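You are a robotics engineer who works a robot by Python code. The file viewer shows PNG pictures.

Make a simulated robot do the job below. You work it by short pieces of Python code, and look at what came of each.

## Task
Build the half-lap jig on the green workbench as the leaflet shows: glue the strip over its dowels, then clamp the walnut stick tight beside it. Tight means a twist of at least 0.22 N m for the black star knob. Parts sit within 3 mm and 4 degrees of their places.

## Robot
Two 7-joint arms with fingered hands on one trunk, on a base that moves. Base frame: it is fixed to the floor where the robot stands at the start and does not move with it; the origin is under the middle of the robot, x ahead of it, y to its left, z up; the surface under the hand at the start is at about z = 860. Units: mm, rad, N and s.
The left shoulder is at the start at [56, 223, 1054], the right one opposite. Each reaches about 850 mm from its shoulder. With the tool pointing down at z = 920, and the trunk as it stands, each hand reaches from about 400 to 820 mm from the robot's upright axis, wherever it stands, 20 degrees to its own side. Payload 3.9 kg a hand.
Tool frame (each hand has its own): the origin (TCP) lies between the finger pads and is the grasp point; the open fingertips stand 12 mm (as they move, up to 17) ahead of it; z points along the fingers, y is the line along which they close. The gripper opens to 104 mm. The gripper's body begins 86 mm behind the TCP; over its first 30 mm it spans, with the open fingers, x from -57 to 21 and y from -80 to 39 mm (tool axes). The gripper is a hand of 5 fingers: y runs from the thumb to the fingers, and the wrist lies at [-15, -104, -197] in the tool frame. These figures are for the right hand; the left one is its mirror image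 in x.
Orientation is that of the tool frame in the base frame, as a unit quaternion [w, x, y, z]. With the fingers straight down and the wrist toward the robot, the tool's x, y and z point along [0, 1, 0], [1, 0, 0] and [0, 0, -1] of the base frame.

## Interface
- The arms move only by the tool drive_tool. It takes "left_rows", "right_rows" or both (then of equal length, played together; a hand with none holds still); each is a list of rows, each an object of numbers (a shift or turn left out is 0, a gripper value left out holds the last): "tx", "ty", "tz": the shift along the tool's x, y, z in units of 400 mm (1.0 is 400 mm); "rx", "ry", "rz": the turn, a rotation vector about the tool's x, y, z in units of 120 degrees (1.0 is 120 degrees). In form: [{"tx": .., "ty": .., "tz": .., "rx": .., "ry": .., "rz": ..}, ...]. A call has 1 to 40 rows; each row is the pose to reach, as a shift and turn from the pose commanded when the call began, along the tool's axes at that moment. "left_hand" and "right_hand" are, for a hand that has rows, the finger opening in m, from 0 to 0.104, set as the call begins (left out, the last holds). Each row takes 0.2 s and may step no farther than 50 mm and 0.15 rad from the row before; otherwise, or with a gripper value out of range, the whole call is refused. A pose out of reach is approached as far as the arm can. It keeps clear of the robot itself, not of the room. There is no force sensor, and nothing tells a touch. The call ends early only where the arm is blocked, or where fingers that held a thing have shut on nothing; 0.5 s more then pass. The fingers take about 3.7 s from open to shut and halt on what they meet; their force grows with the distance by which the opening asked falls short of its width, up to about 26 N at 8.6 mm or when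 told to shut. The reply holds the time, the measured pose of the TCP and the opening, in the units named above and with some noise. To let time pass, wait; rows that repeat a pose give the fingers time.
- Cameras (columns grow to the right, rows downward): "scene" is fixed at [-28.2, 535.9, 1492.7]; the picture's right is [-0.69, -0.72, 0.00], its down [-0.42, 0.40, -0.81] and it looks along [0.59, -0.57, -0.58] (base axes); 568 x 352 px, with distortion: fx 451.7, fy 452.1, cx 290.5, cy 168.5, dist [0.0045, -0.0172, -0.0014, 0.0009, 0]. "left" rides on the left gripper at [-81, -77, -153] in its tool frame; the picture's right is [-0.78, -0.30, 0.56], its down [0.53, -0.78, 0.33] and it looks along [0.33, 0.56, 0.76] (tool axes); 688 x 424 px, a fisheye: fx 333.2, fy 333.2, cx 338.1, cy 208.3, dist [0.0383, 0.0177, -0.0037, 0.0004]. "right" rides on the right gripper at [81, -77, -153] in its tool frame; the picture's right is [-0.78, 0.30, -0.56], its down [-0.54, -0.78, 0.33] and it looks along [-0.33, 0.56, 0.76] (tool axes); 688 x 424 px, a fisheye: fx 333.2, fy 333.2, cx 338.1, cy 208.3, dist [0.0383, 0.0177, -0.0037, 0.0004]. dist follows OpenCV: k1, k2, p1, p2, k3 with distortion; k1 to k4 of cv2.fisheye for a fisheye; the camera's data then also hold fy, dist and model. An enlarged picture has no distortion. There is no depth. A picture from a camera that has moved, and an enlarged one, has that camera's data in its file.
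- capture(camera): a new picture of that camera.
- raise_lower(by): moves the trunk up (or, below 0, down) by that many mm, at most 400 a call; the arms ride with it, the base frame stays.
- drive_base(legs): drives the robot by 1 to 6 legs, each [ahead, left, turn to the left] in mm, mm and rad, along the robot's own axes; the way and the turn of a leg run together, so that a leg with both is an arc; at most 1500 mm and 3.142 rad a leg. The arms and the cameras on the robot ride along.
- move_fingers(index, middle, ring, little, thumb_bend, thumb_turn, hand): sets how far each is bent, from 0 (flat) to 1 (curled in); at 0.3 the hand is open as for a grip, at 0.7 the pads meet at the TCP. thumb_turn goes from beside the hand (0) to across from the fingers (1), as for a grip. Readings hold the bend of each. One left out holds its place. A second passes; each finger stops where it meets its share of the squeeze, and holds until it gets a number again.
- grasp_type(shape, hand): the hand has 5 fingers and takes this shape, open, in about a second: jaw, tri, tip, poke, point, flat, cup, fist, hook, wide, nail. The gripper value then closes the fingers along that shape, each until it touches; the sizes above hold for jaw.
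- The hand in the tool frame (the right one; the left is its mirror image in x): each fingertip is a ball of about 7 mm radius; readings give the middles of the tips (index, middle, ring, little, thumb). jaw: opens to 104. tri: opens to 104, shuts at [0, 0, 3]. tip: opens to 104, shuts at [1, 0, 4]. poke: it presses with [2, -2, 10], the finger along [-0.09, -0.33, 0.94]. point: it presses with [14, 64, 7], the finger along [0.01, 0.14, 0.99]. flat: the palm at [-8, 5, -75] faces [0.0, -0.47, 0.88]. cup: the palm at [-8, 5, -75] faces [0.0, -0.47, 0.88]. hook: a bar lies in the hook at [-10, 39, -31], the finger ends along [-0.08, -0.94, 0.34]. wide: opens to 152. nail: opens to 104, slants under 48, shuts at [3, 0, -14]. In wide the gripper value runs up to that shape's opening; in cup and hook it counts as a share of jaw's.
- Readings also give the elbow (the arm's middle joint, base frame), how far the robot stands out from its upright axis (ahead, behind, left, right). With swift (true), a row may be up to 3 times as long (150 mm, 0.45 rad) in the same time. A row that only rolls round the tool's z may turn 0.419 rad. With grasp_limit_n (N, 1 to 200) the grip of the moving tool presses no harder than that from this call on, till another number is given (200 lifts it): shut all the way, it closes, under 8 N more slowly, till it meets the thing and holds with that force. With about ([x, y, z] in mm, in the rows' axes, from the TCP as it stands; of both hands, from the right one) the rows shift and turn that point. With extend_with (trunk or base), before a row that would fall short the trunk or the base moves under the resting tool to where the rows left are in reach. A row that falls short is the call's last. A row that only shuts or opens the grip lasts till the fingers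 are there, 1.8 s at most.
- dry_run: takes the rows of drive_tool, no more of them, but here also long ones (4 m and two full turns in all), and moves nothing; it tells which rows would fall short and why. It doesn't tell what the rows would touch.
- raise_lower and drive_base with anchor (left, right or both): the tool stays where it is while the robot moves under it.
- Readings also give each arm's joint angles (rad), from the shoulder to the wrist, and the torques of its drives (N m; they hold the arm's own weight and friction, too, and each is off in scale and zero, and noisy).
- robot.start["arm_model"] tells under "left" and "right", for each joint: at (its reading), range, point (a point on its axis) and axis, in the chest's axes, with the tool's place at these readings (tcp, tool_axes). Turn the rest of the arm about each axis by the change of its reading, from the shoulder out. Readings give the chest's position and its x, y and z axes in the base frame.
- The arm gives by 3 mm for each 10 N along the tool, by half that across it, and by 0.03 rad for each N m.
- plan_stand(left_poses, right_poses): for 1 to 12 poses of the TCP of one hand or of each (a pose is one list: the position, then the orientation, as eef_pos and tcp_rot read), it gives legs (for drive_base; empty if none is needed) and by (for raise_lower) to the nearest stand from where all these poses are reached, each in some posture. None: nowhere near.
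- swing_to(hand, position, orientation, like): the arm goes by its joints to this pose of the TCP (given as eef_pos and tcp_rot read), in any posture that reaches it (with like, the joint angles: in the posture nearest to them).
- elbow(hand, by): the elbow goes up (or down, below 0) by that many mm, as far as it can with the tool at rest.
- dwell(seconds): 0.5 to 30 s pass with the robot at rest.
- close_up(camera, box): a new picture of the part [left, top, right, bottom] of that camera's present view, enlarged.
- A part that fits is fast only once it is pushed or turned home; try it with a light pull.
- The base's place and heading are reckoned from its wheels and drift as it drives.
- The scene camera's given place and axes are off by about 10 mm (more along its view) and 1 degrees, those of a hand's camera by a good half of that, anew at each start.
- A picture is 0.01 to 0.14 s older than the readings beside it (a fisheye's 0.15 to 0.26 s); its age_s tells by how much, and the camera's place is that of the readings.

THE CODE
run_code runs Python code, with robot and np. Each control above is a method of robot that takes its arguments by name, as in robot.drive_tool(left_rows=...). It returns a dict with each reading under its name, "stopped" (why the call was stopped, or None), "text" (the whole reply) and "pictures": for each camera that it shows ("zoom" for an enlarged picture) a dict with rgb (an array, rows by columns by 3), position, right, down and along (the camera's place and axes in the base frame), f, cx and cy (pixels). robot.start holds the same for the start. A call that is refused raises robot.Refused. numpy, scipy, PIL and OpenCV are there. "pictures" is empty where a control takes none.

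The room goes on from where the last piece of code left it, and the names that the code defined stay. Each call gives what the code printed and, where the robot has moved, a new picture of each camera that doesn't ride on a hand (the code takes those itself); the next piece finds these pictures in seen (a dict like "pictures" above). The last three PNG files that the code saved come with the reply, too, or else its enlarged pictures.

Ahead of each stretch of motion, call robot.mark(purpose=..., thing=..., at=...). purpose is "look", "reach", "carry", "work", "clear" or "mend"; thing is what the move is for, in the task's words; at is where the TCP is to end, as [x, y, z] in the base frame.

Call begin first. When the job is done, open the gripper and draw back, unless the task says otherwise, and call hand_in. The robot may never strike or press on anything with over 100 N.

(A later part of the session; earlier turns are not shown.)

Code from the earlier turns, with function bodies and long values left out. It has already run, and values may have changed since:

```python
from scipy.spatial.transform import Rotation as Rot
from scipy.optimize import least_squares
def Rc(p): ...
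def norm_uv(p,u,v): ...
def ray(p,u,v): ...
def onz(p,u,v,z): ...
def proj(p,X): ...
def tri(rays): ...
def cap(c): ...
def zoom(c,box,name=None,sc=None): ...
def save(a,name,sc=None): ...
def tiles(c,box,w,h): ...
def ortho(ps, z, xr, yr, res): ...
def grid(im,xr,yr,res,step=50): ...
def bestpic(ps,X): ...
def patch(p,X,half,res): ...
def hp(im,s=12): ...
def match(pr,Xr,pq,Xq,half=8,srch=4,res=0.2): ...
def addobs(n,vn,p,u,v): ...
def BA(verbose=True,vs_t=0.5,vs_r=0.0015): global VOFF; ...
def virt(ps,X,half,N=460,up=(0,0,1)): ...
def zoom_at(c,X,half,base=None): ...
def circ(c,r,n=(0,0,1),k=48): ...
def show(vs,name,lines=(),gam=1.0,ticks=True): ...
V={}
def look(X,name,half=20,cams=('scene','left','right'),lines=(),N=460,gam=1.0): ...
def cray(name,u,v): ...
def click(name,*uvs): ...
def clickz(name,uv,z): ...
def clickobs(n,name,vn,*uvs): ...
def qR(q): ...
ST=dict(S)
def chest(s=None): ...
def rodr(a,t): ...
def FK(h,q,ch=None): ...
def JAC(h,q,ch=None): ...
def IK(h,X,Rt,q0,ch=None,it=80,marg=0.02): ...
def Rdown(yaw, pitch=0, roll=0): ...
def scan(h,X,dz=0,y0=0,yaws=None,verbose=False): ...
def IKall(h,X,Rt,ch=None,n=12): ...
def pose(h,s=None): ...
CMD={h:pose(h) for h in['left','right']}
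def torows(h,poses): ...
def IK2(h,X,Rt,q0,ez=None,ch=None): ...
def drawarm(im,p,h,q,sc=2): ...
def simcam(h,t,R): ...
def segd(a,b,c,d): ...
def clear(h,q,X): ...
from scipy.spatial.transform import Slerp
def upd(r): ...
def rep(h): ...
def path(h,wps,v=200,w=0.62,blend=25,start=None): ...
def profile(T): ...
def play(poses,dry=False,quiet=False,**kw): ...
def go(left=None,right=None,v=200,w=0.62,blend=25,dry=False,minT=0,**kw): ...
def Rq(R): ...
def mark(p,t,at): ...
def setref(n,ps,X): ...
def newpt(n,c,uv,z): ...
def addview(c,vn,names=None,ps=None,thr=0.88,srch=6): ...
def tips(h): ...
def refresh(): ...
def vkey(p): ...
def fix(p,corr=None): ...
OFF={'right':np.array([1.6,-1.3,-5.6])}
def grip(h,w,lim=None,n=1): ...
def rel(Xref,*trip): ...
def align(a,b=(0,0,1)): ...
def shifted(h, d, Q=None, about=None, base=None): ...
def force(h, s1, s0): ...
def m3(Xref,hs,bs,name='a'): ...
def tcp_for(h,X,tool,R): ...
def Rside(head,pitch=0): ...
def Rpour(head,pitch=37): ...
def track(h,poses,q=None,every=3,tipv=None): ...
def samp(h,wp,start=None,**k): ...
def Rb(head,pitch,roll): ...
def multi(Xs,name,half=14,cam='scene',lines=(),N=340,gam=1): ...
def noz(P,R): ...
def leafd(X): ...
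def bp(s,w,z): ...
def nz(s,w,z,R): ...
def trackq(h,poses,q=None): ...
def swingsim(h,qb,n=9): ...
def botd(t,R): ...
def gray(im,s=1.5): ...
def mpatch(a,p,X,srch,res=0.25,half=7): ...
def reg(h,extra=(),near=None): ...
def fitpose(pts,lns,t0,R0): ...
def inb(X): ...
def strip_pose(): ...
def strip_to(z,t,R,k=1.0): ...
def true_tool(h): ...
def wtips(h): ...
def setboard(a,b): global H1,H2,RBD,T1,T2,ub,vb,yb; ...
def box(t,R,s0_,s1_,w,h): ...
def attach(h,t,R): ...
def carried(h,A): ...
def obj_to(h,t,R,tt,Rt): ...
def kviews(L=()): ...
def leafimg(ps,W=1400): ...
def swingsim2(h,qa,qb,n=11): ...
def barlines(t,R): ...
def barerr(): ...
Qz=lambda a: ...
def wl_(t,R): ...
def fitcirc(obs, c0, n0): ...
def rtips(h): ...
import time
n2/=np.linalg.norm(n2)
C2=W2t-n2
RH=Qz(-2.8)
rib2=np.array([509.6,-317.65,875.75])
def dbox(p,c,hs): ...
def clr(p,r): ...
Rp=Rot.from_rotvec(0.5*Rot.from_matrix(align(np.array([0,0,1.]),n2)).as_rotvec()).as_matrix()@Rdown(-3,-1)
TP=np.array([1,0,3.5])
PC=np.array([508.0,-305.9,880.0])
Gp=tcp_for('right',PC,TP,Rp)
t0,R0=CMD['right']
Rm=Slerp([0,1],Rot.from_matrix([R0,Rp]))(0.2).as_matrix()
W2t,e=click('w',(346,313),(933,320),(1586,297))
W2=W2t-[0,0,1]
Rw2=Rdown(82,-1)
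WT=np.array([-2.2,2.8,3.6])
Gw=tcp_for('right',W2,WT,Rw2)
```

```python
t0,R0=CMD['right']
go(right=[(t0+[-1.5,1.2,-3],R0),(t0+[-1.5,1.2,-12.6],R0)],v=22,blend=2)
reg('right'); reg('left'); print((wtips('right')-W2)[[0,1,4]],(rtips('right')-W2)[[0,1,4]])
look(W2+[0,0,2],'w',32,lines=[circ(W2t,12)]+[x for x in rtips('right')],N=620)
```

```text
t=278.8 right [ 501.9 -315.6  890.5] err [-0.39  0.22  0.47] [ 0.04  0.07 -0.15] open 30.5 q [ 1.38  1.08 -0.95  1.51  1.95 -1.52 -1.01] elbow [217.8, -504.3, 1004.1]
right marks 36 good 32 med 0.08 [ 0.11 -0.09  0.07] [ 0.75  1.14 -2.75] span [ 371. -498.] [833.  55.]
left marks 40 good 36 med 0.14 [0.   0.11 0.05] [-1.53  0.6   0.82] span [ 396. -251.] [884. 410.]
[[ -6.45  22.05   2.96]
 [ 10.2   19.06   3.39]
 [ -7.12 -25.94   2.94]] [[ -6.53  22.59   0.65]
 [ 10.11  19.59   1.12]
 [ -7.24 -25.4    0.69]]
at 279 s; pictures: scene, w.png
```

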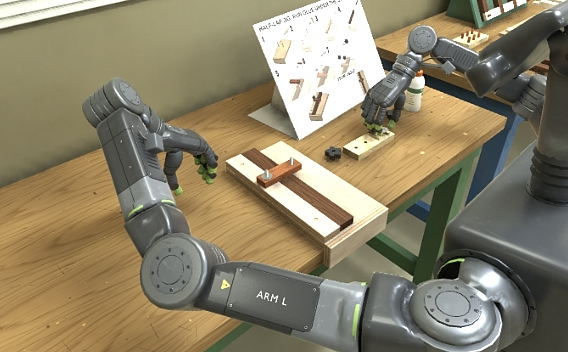

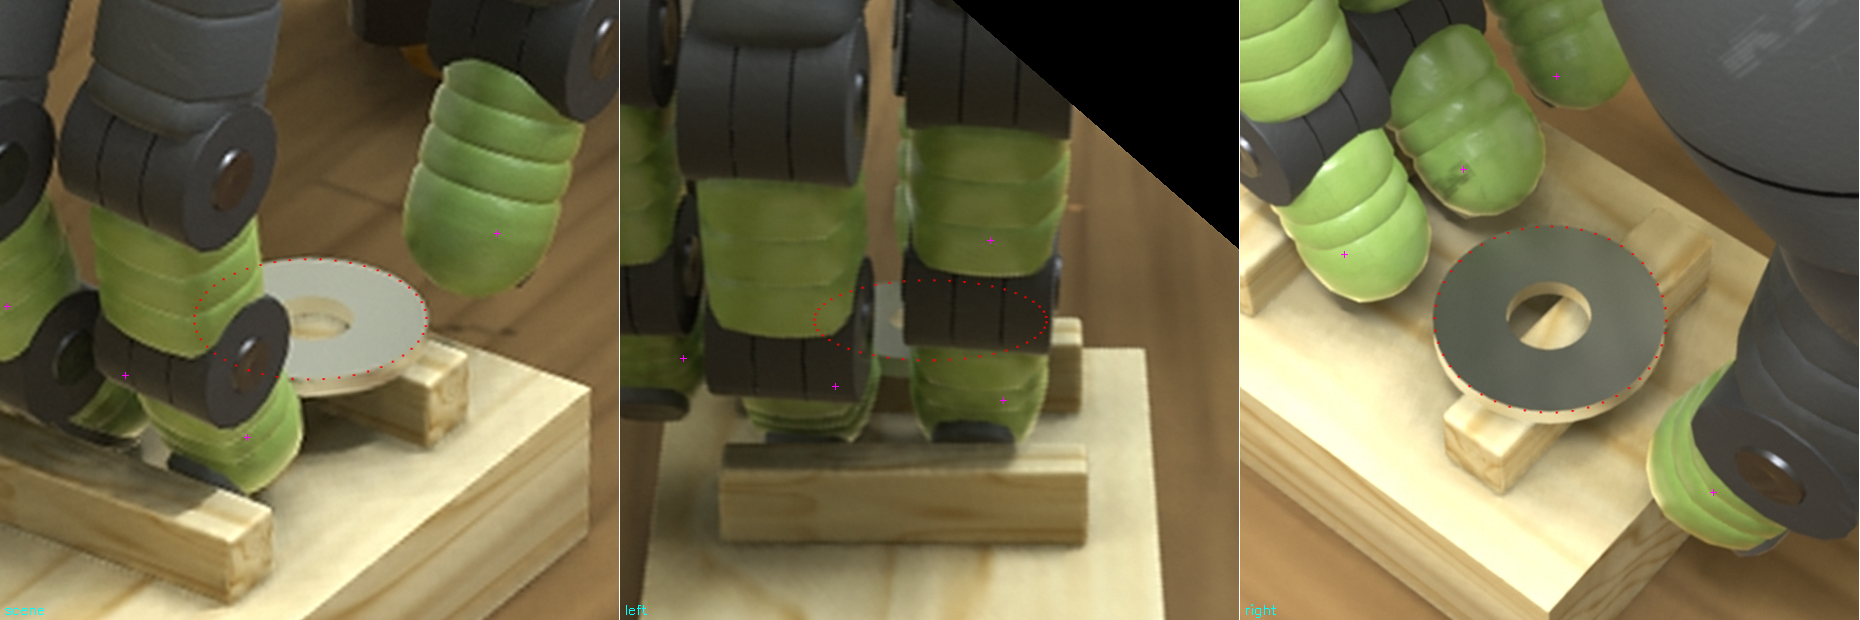

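```python
CMD['right']=CMD['right']
r=play({'right':[shifted('right',[0,0,-0.8])]*6},right_hand=0.0,grasp_limit_n=4); print(ST['right_fingertips'])
reg('right'); reg('left'); print((wtips('right')-W2)[[0,1,4]],(rtips('right')-W2)[[0,1,4]])
look(W2+[0,0,2],'w',32,lines=[circ(W2t,12)]+[x for x in rtips('right')],N=620)
```

```text
t=281.3 right [ 502.8 -316.3  890.8] err [ 0.51 -0.48  1.57] [ 0.15 -0.05 -0.15] open 16.1 q [ 1.38  1.08 -0.94  1.5   1.95 -1.52 -1.01] elbow [217.8, -504.3, 1004.1]
[[5.9, 14.1, 3.7], [-11.0, 13.9, 3.4], [-27.6, 7.7, 1.3], [-42.1, 11.4, -11.6], [0.6, -17.9, 3.3]]
right marks 36 good 32 med 0.08 [ 0.01 -0.04  0.06] [-1.65  2.32 -2.39] span [ 371. -498.] [833.  55.]
left marks 40 good 36 med 0.13 [0.   0.11 0.05] [-1.55  0.53  0.86] span [ 396. -251.] [884. 410.]
[[ -8.31  11.01   1.59]
 [  8.39   8.41   1.87]
 [ -7.61 -21.42   1.34]] [[ -7.39  13.05   1.31]
 [  9.31  10.45   1.61]
 [ -6.68 -19.38   1.07]]
at 281 s; pictures: scene, w.png
```

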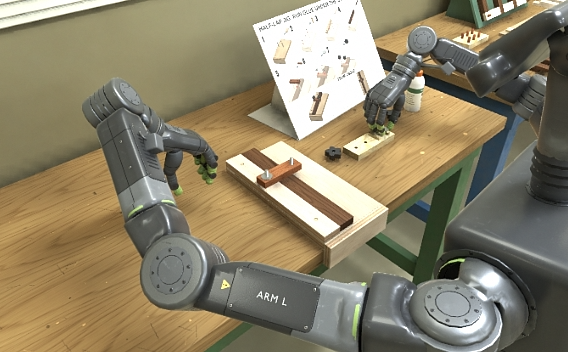

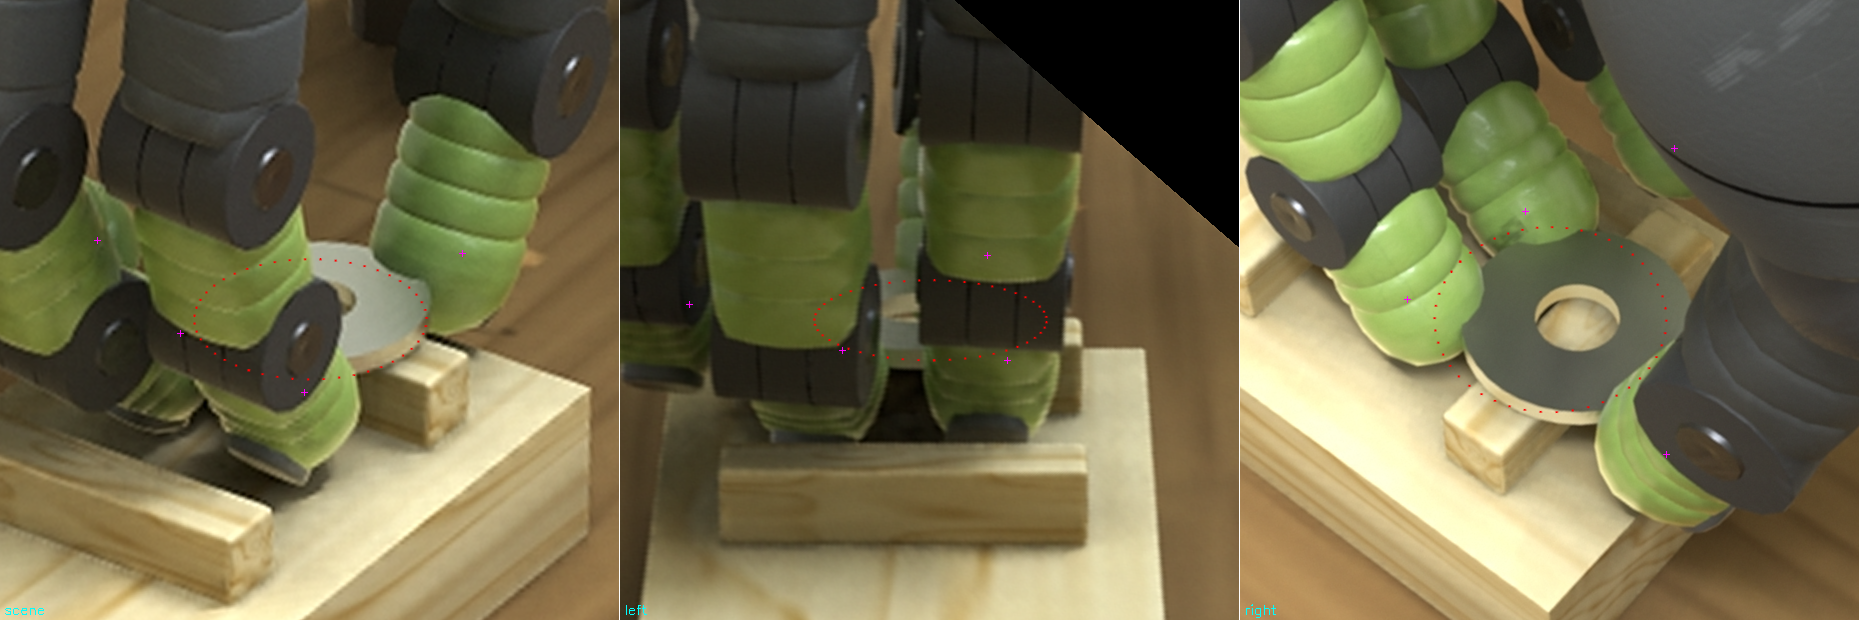

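```python
Wc=clickz('w',(1578,318),881.8); print(Wc)
AW=attach('right',Wc,np.eye(3))
mark('carry','washer',[545,-23,925])
t0,R0=CMD['right']
play({'right':[(t0+[0,0,z],R0) for z in(5,13,20)]})
reg('right'); Wc,RW=carried('right',AW); print(ST['right_fingertips'])
look(Wc,'w',26,('scene','right'),lines=wl_(Wc,RW),N=600)
```

```text
[ 509.18 -317.98  881.8 ]
t=282.5 right [ 502.7 -316.8  909.5] err [ 0.41 -0.98  0.27] [ 0.15  0.06 -0.26] open 16.4 q [ 1.41  1.07 -0.93  1.5   1.96 -1.56 -0.99] elbow [223.9, -501.3, 1010.0]
right marks 35 good 34 med 0.10 [-0.03  0.11  0.04] [-1.55  2.23 -2.6 ] span [ 371. -526.] [833.  55.]
[[5.0, 12.8, 3.8], [-11.0, 13.9, 3.4], [-27.6, 7.7, 1.3], [-42.1, 11.4, -11.6], [0.1, -18.0, 3.1]]
at 282 s; pictures: scene, w.png
```

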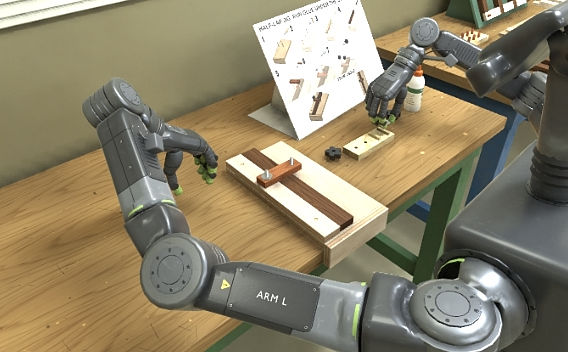

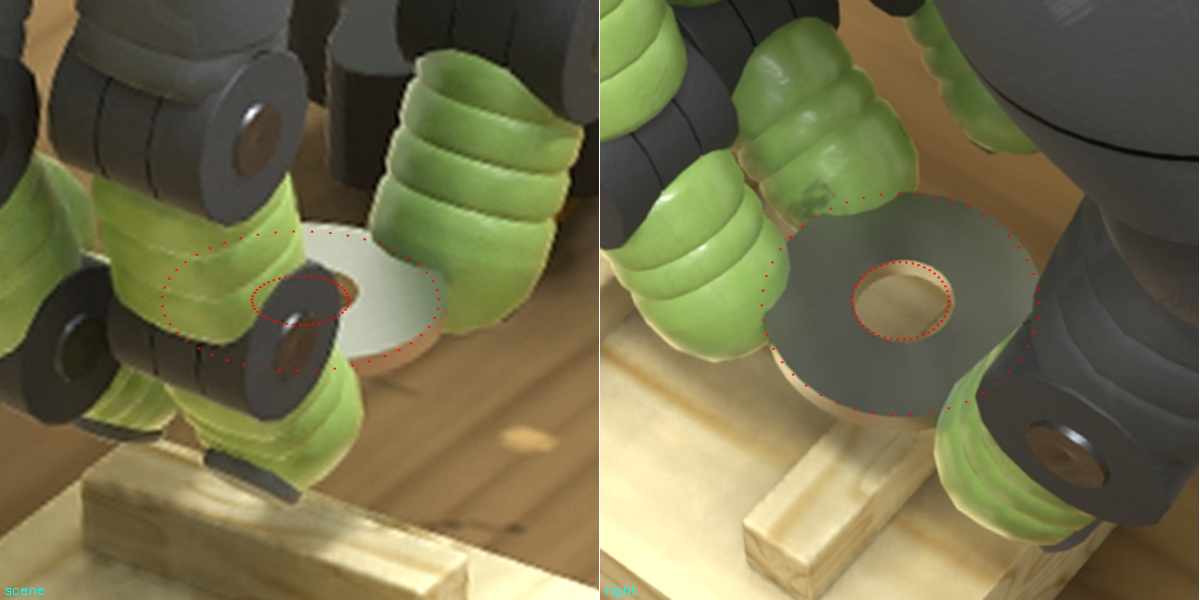

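```python
T2=np.array([544.6,-22.25,923.8])
tgt=obj_to('right',Wc+[0,-0.3,0.4],np.eye(3),T2+[0,0,2+7],Qz(-72)); tgt=(tgt[0]+[0.6,-1,1.5],tgt[1]); print(tgt[0])
t0,R0=CMD['right']
wp=[(t0+[6,50,36],Qz(-14)@R0),(tgt[0]+[0,-22,9],tgt[1]),tgt]
go(right=wp,v=180)
reg('right');reg('left'); Wc,RW=carried('right',AW); print(ST['right_fingertips'],Wc-T2)
look(T2+[0,0,4],'w',22,lines=wl_(Wc,RW)+[T2],N=600)
```

```text
[544.4 -16.4 942.1]
t=286.0 right [544.9 -16.5 940. ] err [ 0.5 -0.1 -2.1] [-0.25  0.    0.06] open 15.8 q [ 1.71  0.4  -1.27  1.79  0.99 -1.59  1.11] elbow [365.3, -333.6, 1049.3]
right marks 60 good 57 med 0.10 [ 0.06  0.01 -0.03] [-2.36 -0.51 -1.39] span [ 367. -543.] [892. 262.]
left marks 35 good 32 med 0.14 [0.03 0.01 0.06] [-2.32 -0.35  0.96] span [ 396. -251.] [884. 410.]
[[5.0, 12.8, 3.8], [-11.2, 14.3, 4.4], [-27.6, 7.7, 1.3], [-42.1, 11.4, -11.6], [1.0, -18.2, 1.9]] [1.33 2.39 7.78]
at 286 s; pictures: scene, w.png
```

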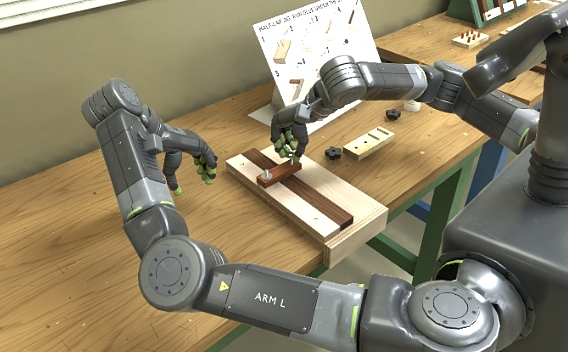

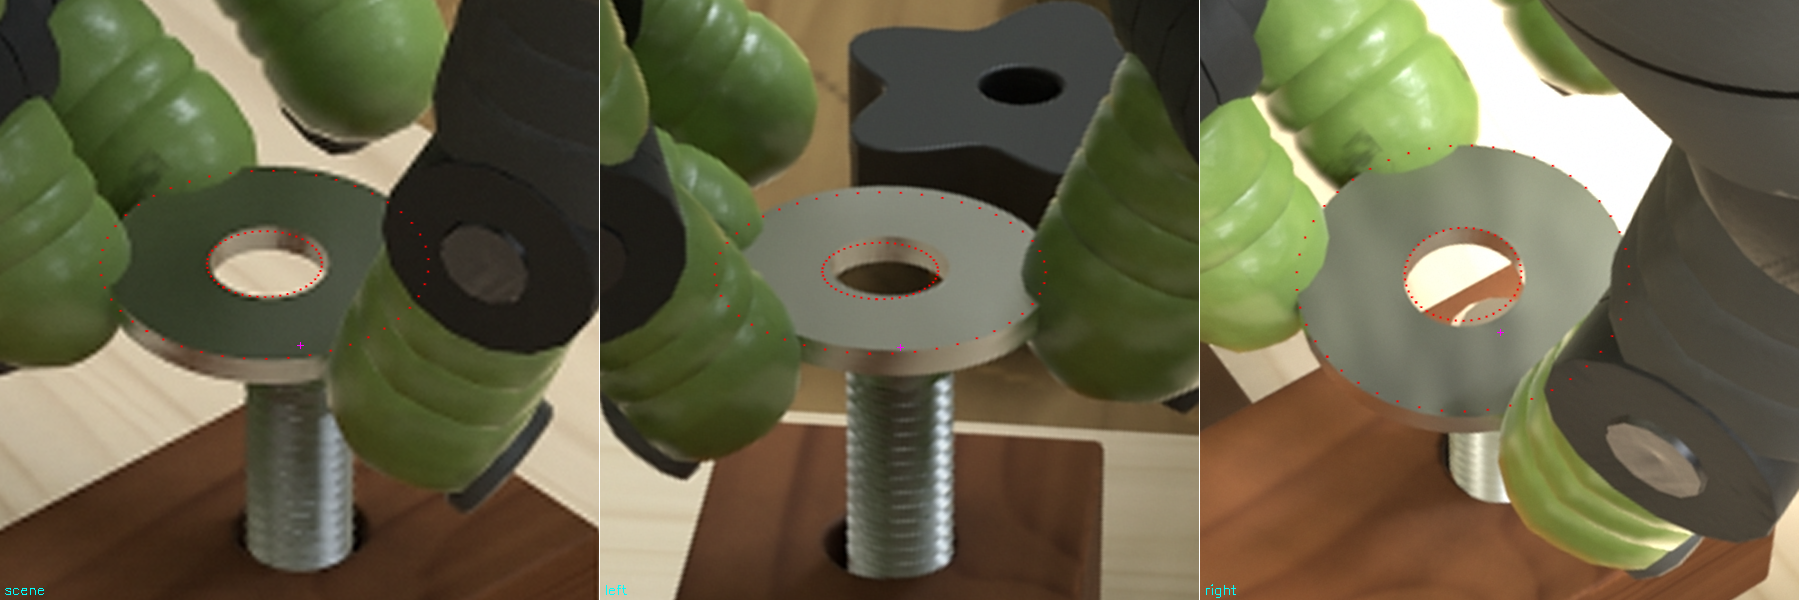

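```python
Wc,e=click('w',(268,263),(890,266),(1465,277)); print(Wc-T2,e); AW=attach('right',Wc,np.eye(3))
go(right=[shifted('right',T2+[0,0,4.2]-Wc)],v=14)
reg('right');reg('left'); Wc,RW=carried('right',AW); print(Wc-T2)
look(T2+[0,0,0],'w',22,lines=wl_(Wc,RW)+[T2],N=600)
```

```text
[0.59 2.71 8.35] [0.003353975100679075, 0.02559089409504211, 0.022410570619354614]
t=286.9 right [543.4 -18.7 937.4] err [-0.42  0.41 -0.55] [-0.25  0.   -0.02] open 15.8 q [ 1.71  0.41 -1.27  1.8   0.99 -1.59  1.12] elbow [366.0, -334.0, 1047.4]
right marks 58 good 53 med 0.09 [0.06 0.02 0.05] [-0.65 -1.3  -2.02] span [ 367. -543.] [892. 262.]
left marks 35 good 32 med 0.18 [0.03 0.01 0.06] [-2.35 -0.39  0.99] span [ 396. -251.] [884. 410.]
[ 0.22 -0.44  6.05]
at 287 s; pictures: scene, w.png
```

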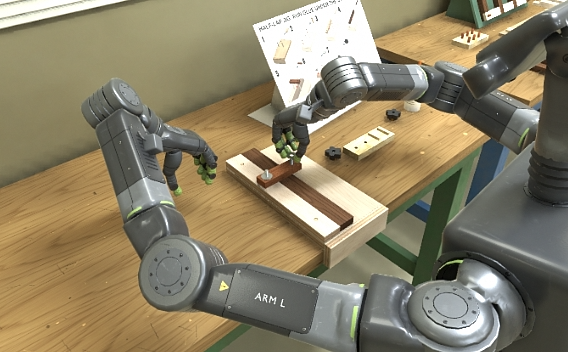

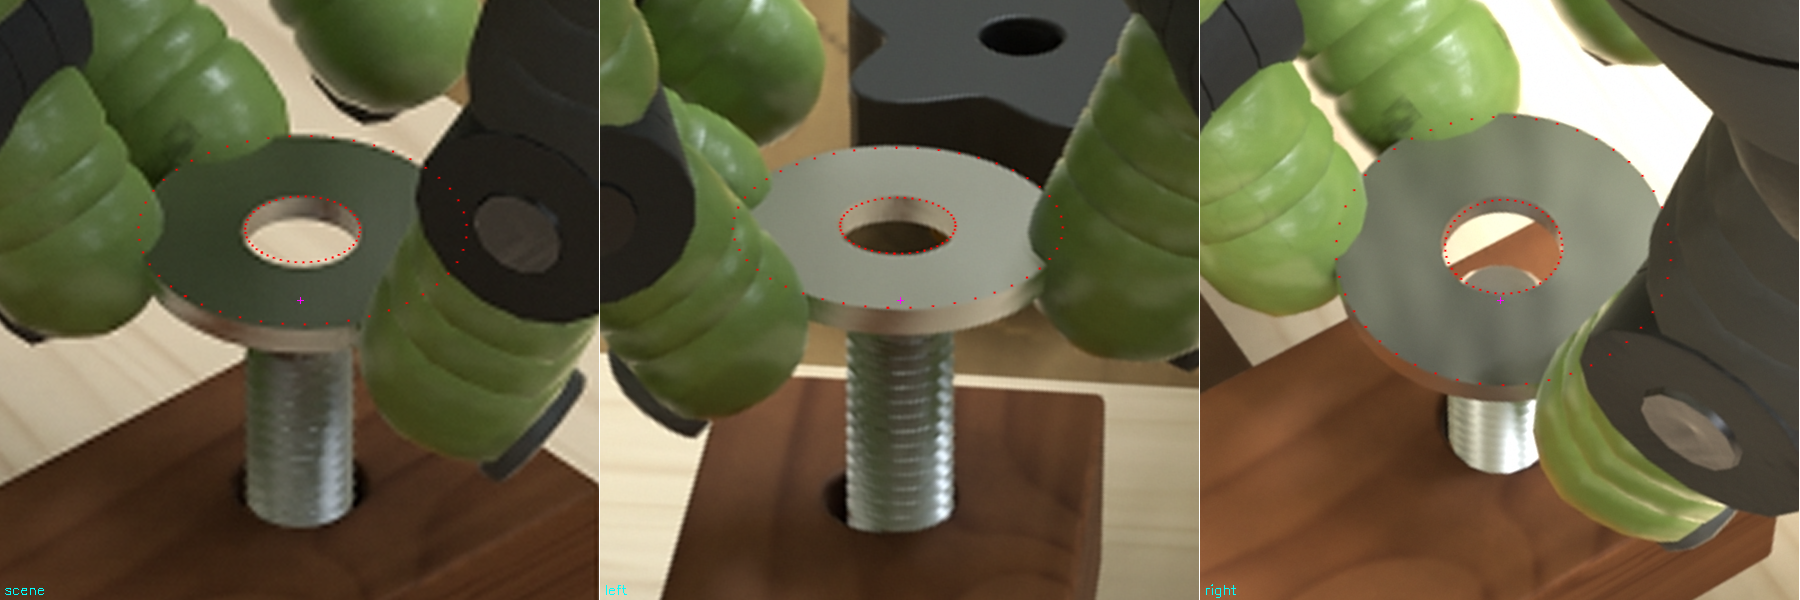

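```python
t0,R0=CMD['right']
play({'right':[(t0+[-0.2,0.3,-z],R0) for z in(2,4.5,7)]})
reg('right');reg('left'); Wc,RW=carried('right',AW); print(Wc-T2)
look(T2+[0,0,-2],'w',22,lines=wl_(Wc,RW)+[T2],N=600)
```

```text
t=288.0 right [544.4 -18.9 928.5] err [ 0.78 -0.09 -2.45] [-0.18  0.09  0.06] open 13.8 q [ 1.69  0.41 -1.27  1.8   0.98 -1.58  1.12] elbow [365.9, -337.3, 1044.8]
right marks 32 good 29 med 0.16 [ 0.06  0.06 -0.01] [-1.12 -0.64 -2.77] span [ 367. -494.] [797. 262.]
left marks 36 good 31 med 0.16 [0.02 0.01 0.06] [-2.32 -0.39  1.  ] span [ 396. -251.] [884. 410.]
[ 2.04 -2.62 -3.21]
at 289 s; pictures: scene, w.png
```

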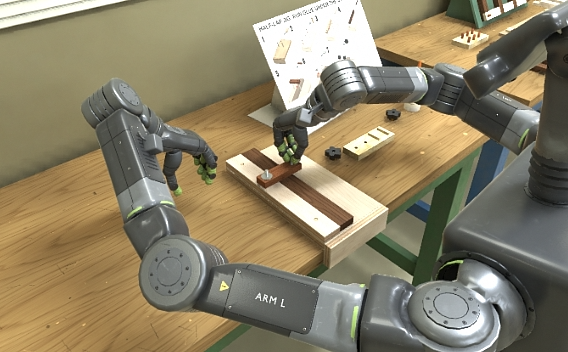

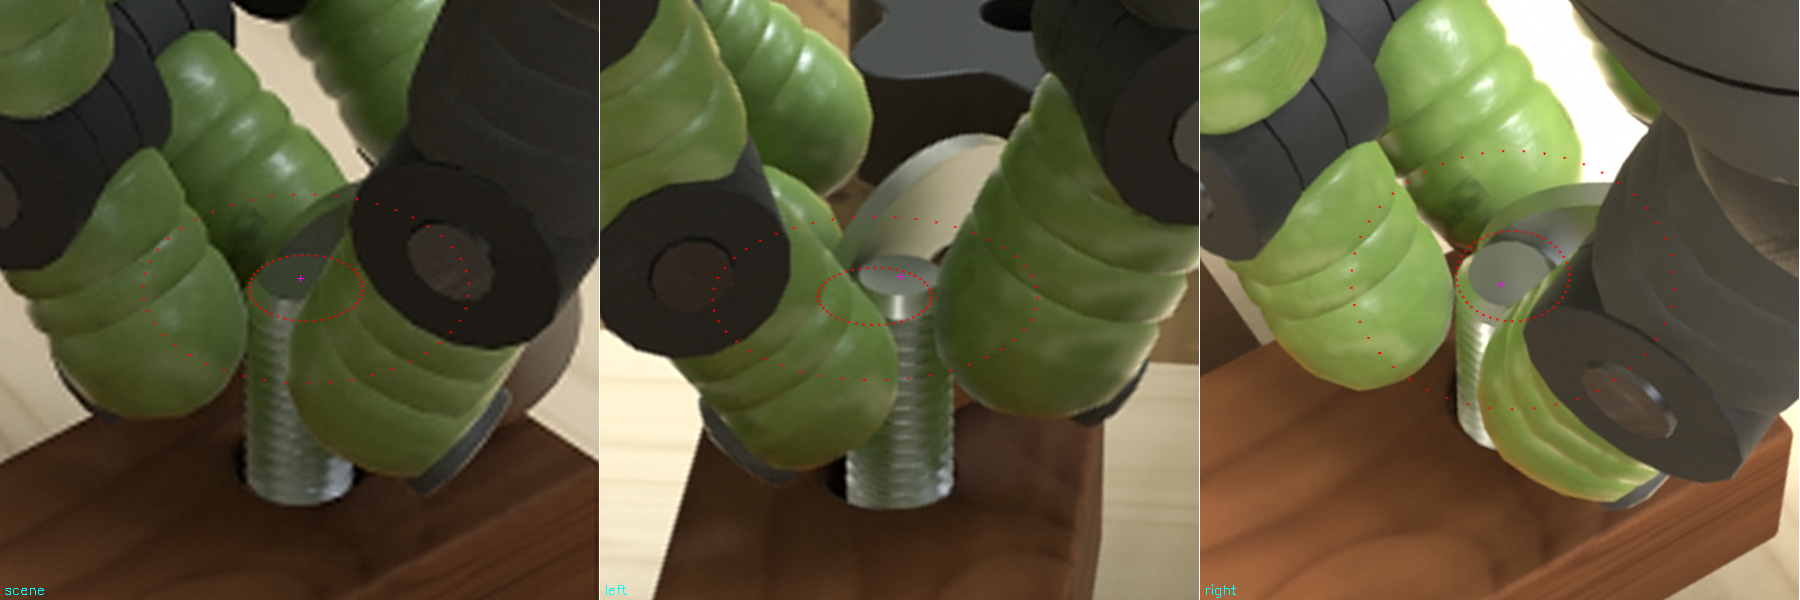

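```python
look(T2+[-8,-10,-10],'w',45,lines=[T2],N=620)
p=cap('right'); save(p['rgb'],'right',1.5)
```

```text
at 289 s; pictures: w.png, right.png
```

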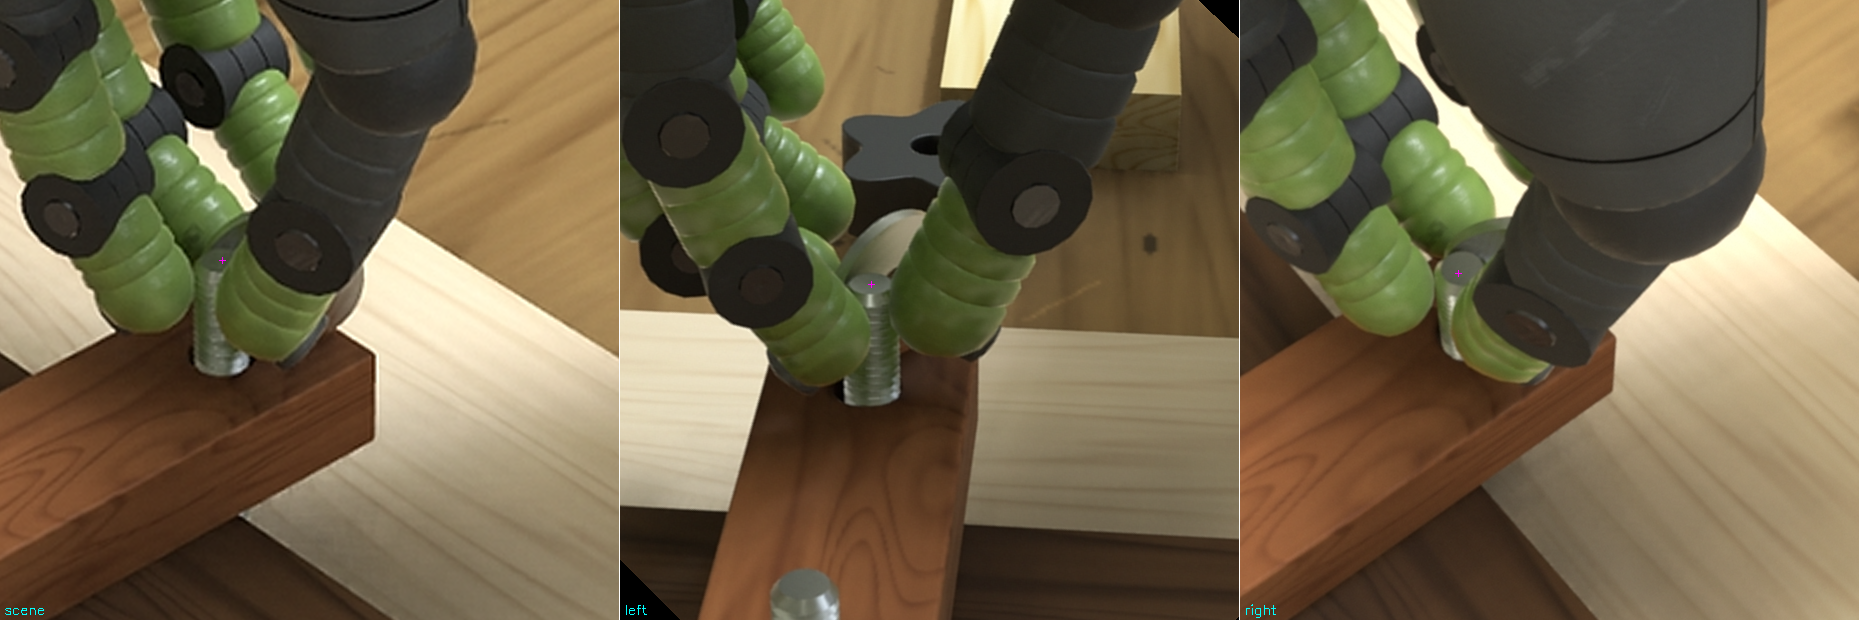

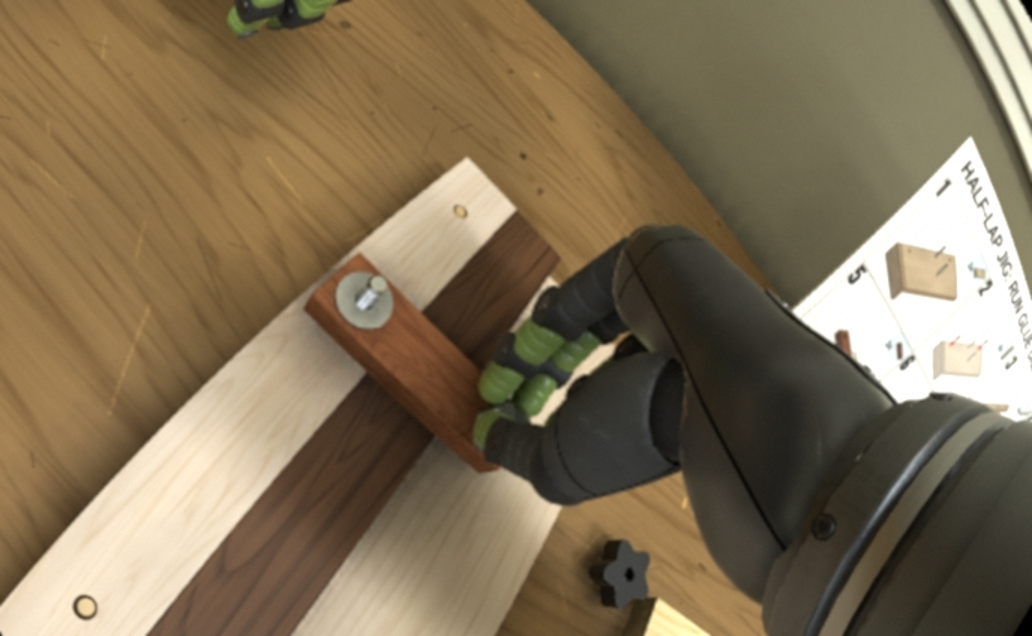

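```python
reg('right');reg('left')
look(T2+[-3,-8,-3],'w',20,lines=[T2],N=620,gam=0.7)
print(wtips('right')-T2)
```

```text
right marks 61 good 58 med 0.09 [ 0.08 -0.01 -0.01] [-0.77 -0.63 -2.66] span [ 367. -543.] [892. 262.]
left marks 36 good 32 med 0.15 [0.02 0.01 0.06] [-2.32 -0.4   1.  ] span [ 396. -251.] [884. 410.]
[[  9.71  11.07  -1.38]
 [ 11.96  -4.28  -2.06]
 [ 11.89 -22.36   0.43]
 [ 16.08 -36.21  13.6 ]
 [-11.81   2.35  -0.05]]
at 289 s; pictures: w.png
```

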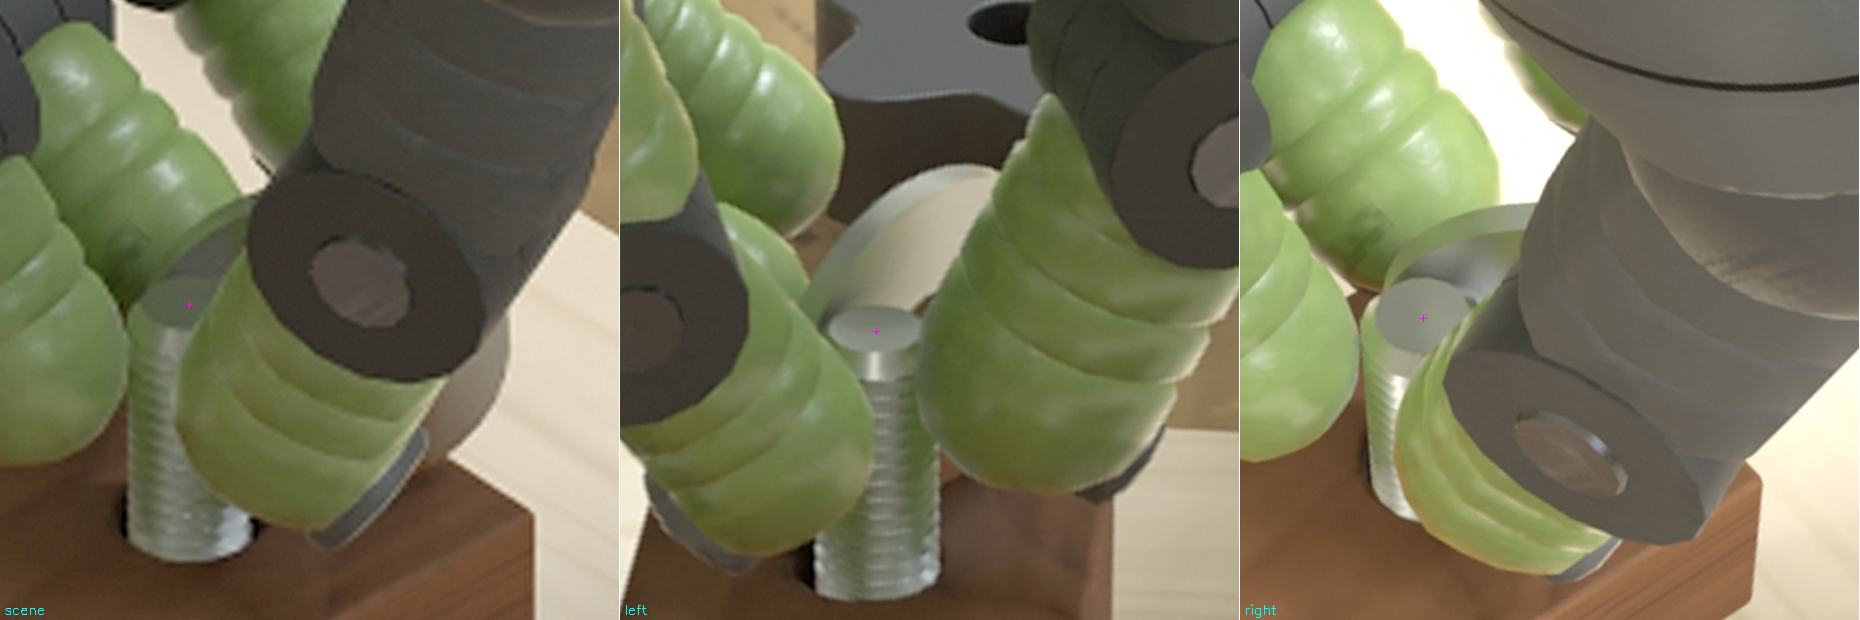

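```python
def fitcirc2(obs,c0,n0):
    rs=[(cray(n,*uv),r,dz) for n,uv,r,dz in obs]; n0=np.array(n0,float)/np.linalg.norm(n0); a=np.cross(n0,[.3,.2,1]);a/=np.linalg.norm(a);b=np.cross(n0,a)
    def nn(x): n=n0+x[3]*a+x[4]*b; return n/np.linalg.norm(n)
    def f(x):
        n=nn(x); return np.array([np.linalg.norm(np.cross(circ(x[:3]-dz*n,r,n,2000)-o,d),axis=1).min() for (o,d),r,dz in rs])
    s=least_squares(f,np.r_[c0,0,0],x_scale=[1,1,1,.05,.05]); return s.x[:3],nn(s.x),s.fun
n='w'
obs=[(n,uv,12,0) for uv in[(817,330),(850,270),(900,212),(950,183),(997,175),(935,455),(160,280),(200,238),(245,213),(508,345),(495,405),(440,455),(1403,275),(1440,245),(1490,233),(1525,231)]]+[(n,uv,4.3,0) for uv in[(915,310),(933,293),(1466,298)]]
best=None
for n0 in([-.5,.8,0],[-.7,.5,-.3],[-.5,.6,.5],[0,1,0]):
    c,nn_,e=fitcirc2(obs,T2+[-6,-8,-4],n0); print(c-T2,nn_,np.abs(e).mean().round(2))
    if best is None or np.abs(e).mean()<best[2]: best=(c,nn_,np.abs(e).mean())
c,nn_,_=best
show(V['w'],'w',[circ(c,12,nn_),circ(c,4.3,nn_),circ(c-2*nn_,12,nn_)],0.7)
print(circ(c,12,nn_)[:,2].min(),circ(c-2*nn_,12,nn_)[:,2].min())
for w in wtips('right'):
    d_=w-(c-nn_); print(round(d_@nn_,1),round(np.linalg.norm(d_-(d_@nn_)*nn_),1))
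```

```text
[-2.97 -8.97 -5.75] [-0.69  0.71 -0.14] 0.46
[-2.96 -8.97 -5.76] [-0.69  0.71 -0.14] 0.46
[-7.93 -3.29 -1.23] [-0.1   0.3   0.95] 0.74
[-2.97 -8.97 -5.74] [-0.69  0.71 -0.14] 0.46
906.1852492193417 906.4725268739891
5.8 23.6
-6.5 14.2
-19.7 3.5
-34.2 15.4
14.3 7.8
at 289 s; pictures: w.png
```

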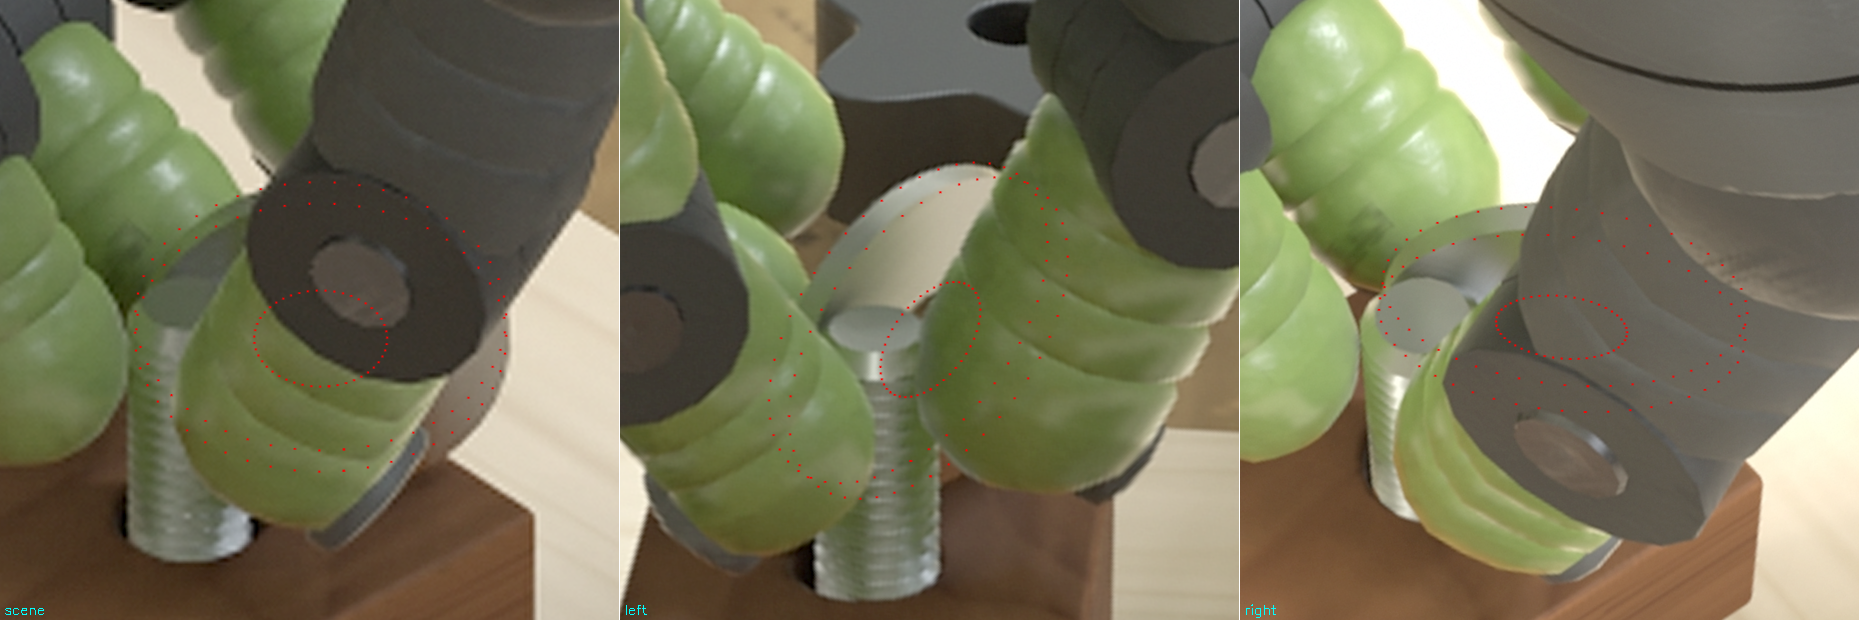

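```python
print(click('w',(283,415),(1030,380))[0]-T2)
mark('mend','washer',CMD['right'][0])
r=upd(robot.move_fingers(index=0.56,middle=0.56,ring=0.56,little=0.56,hand='right')); rep('right'); print(ST['right_fingertips'],ST['right_bend'])
time.sleep(0.4)
reg('right');reg('left')
look(T2+[-3,-8,-5],'w',28,lines=[T2],N=620,gam=0.8)
```

```text
[-9.84  1.35 -2.81]
t=290.7 right [543.8 -19.4 929.8] err [ 0.18 -0.59 -1.15] [-0.18  0.09  0.06] open 5.6 q [ 1.69  0.41 -1.27  1.8   0.98 -1.58  1.12] elbow [365.9, -337.3, 1044.8]
[[5.2, 9.1, 3.5], [-9.8, 14.2, 4.3], [-28.2, 8.9, 1.0], [-42.1, 9.0, -12.4], [0.6, -11.1, 2.4]] [0.7, 0.65, 0.68, 0.7, 0.67, 1.0]
right marks 61 good 58 med 0.09 [ 0.09 -0.06  0.02] [-0.43 -0.88 -1.42] span [ 367. -543.] [892. 262.]
left marks 35 good 31 med 0.17 [0.02 0.01 0.06] [-2.35 -0.45  1.01] span [ 396. -251.] [884. 410.]
at 291 s; pictures: scene, w.png
```

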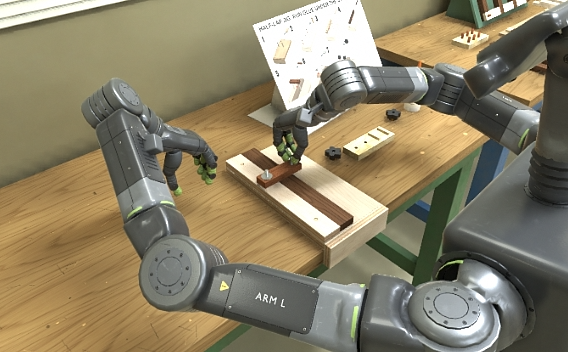

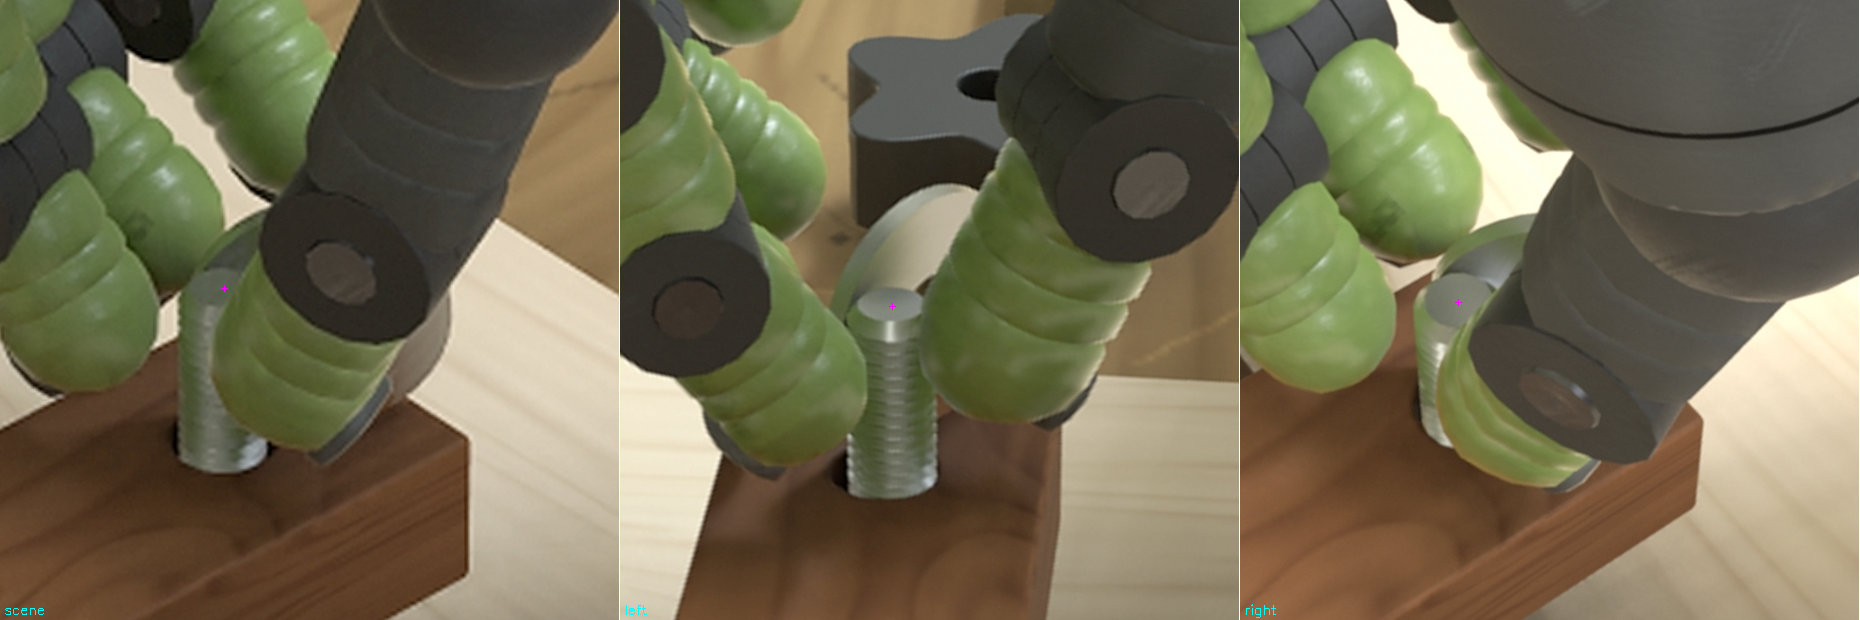

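```python
look(T2+[-3,-8,-3],'w',18,lines=[T2],N=620,gam=0.7)
print(r['text'][:600])
```

```text
time_s: 290.7
left_eef_pos: [596.5, 196.5, 949.5]
left_tcp_rot: [-0.001, 0.998, -0.069, 0.001]
left_opening: 46.3
left_shape: jaw
left_bend: [0.51, 0.51, 0.52, 0.52, 0.52, 1.0]
left_fingertips: [[-6.0, 31.2, 4.5], [11.0, 30.8, 5.2], [27.1, 31.1, -0.4], [42.3, 33.4, -12.2], [0.7, -32.0, 3.0]]
left_joint angles: [1.616, 0.489, -0.862, 0.946, 1.721, -1.826, -1.175]
left_joint torques: [18.23, 1.27, 4.91, 1.87, 0.56, 0.07, 0.04]
left_elbow: [352.4, 362.4, 1033.9]
right_eef_pos: [543.8, -19.4, 929.8]
right_tcp_rot: [0.006, 0.642, 0.766, 0.005]
right_opening: 5.6
right_shape: fingers
right_bend: [0.
at 291 s; pictures: w.png
```

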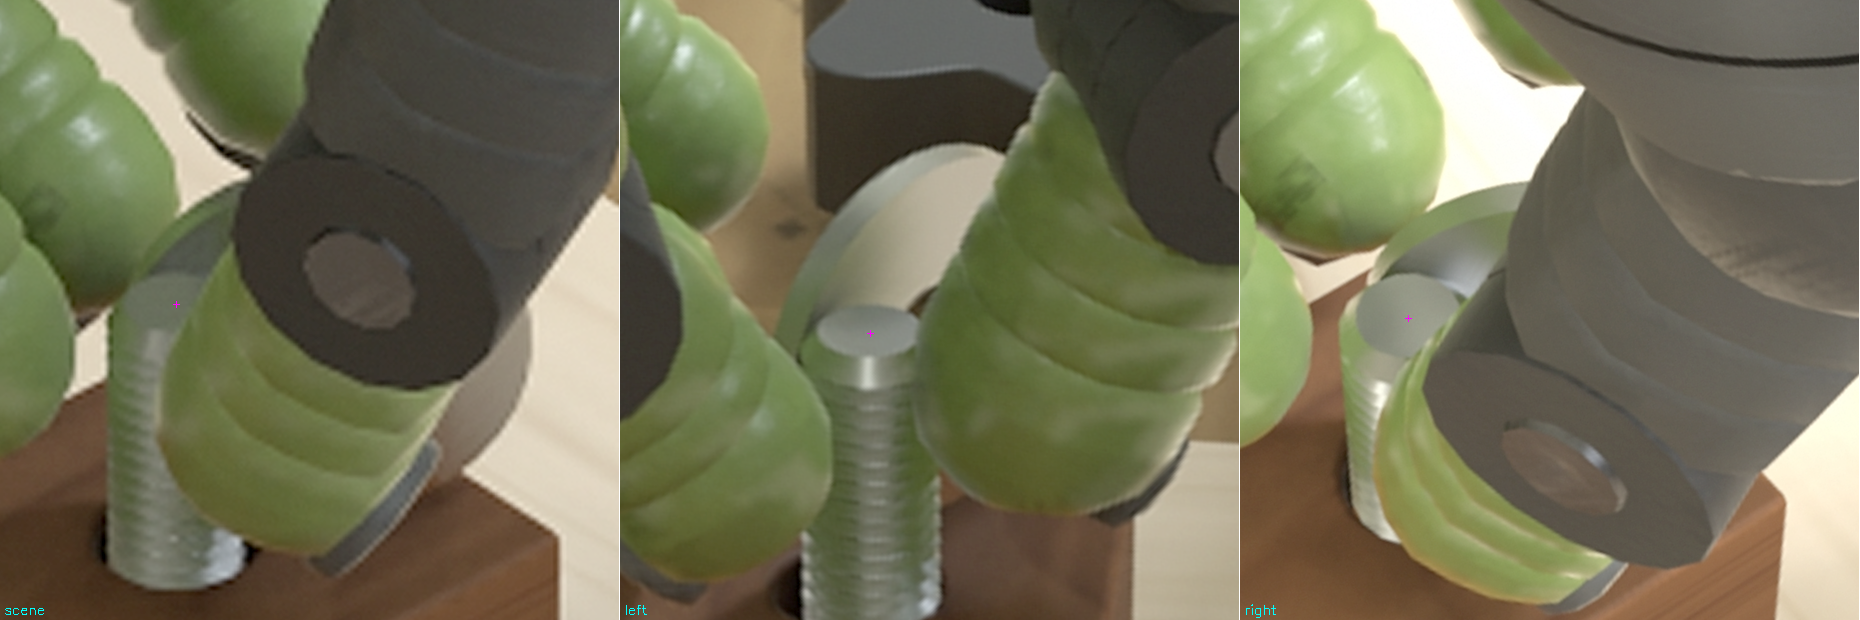

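```python
n='w'
obs=[(n,uv,12,0) for uv in[(803,345),(835,270),(880,205),(930,168),(970,157),(1003,160),(940,473),(150,277),(190,232),(235,203),(531,345),(517,410),(470,463),(435,485),(1400,272),(1440,238),(1480,219),(1512,211)]]+[(n,uv,4.3,0) for uv in[(912,308),(935,286)]]+[(n,uv,12,2) for uv in[(780,320),(810,250),(860,190),(915,152),(955,143),(135,275),(170,228),(215,195),(245,181),(1372,275),(1400,228),(1460,195),(1525,182)]]
c,nn_,e=fitcirc2(obs,T2+[-4,-8,-5],[-.69,.71,0]); print(c-T2,nn_,e.round(1))
show(V['w'],'w',[circ(c,12,nn_),circ(c,4.3,nn_),circ(c-2*nn_,12,nn_)],0.7)
print(circ(c,12,nn_)[:,2].min(),circ(c-2*nn_,12,nn_)[:,2].min())
Tb=click('w',(280,430),(1045,390))[0]; print(Tb-T2,(Tb-c)@nn_,(T2-c)@nn_)
```

```text
[ -2.51 -10.37  -6.81] [-0.77  0.64 -0.06] [0.3 0.1 0.2 0.2 0.  0.1 1.1 0.1 0.2 0.2 0.3 0.3 0.5 0.6 0.4 0.1 0.  0.1 0.6 0.3 0.2 0.1 0.1 0.1 0.  0.2 0.1 0.  0.1 0.2 0.3 0.2 0. ]
905.0346734085447 905.1558243796521
[-10.06   1.58  -2.81] 13.1856098592314 4.286188480844343
at 291 s; pictures: w.png
```

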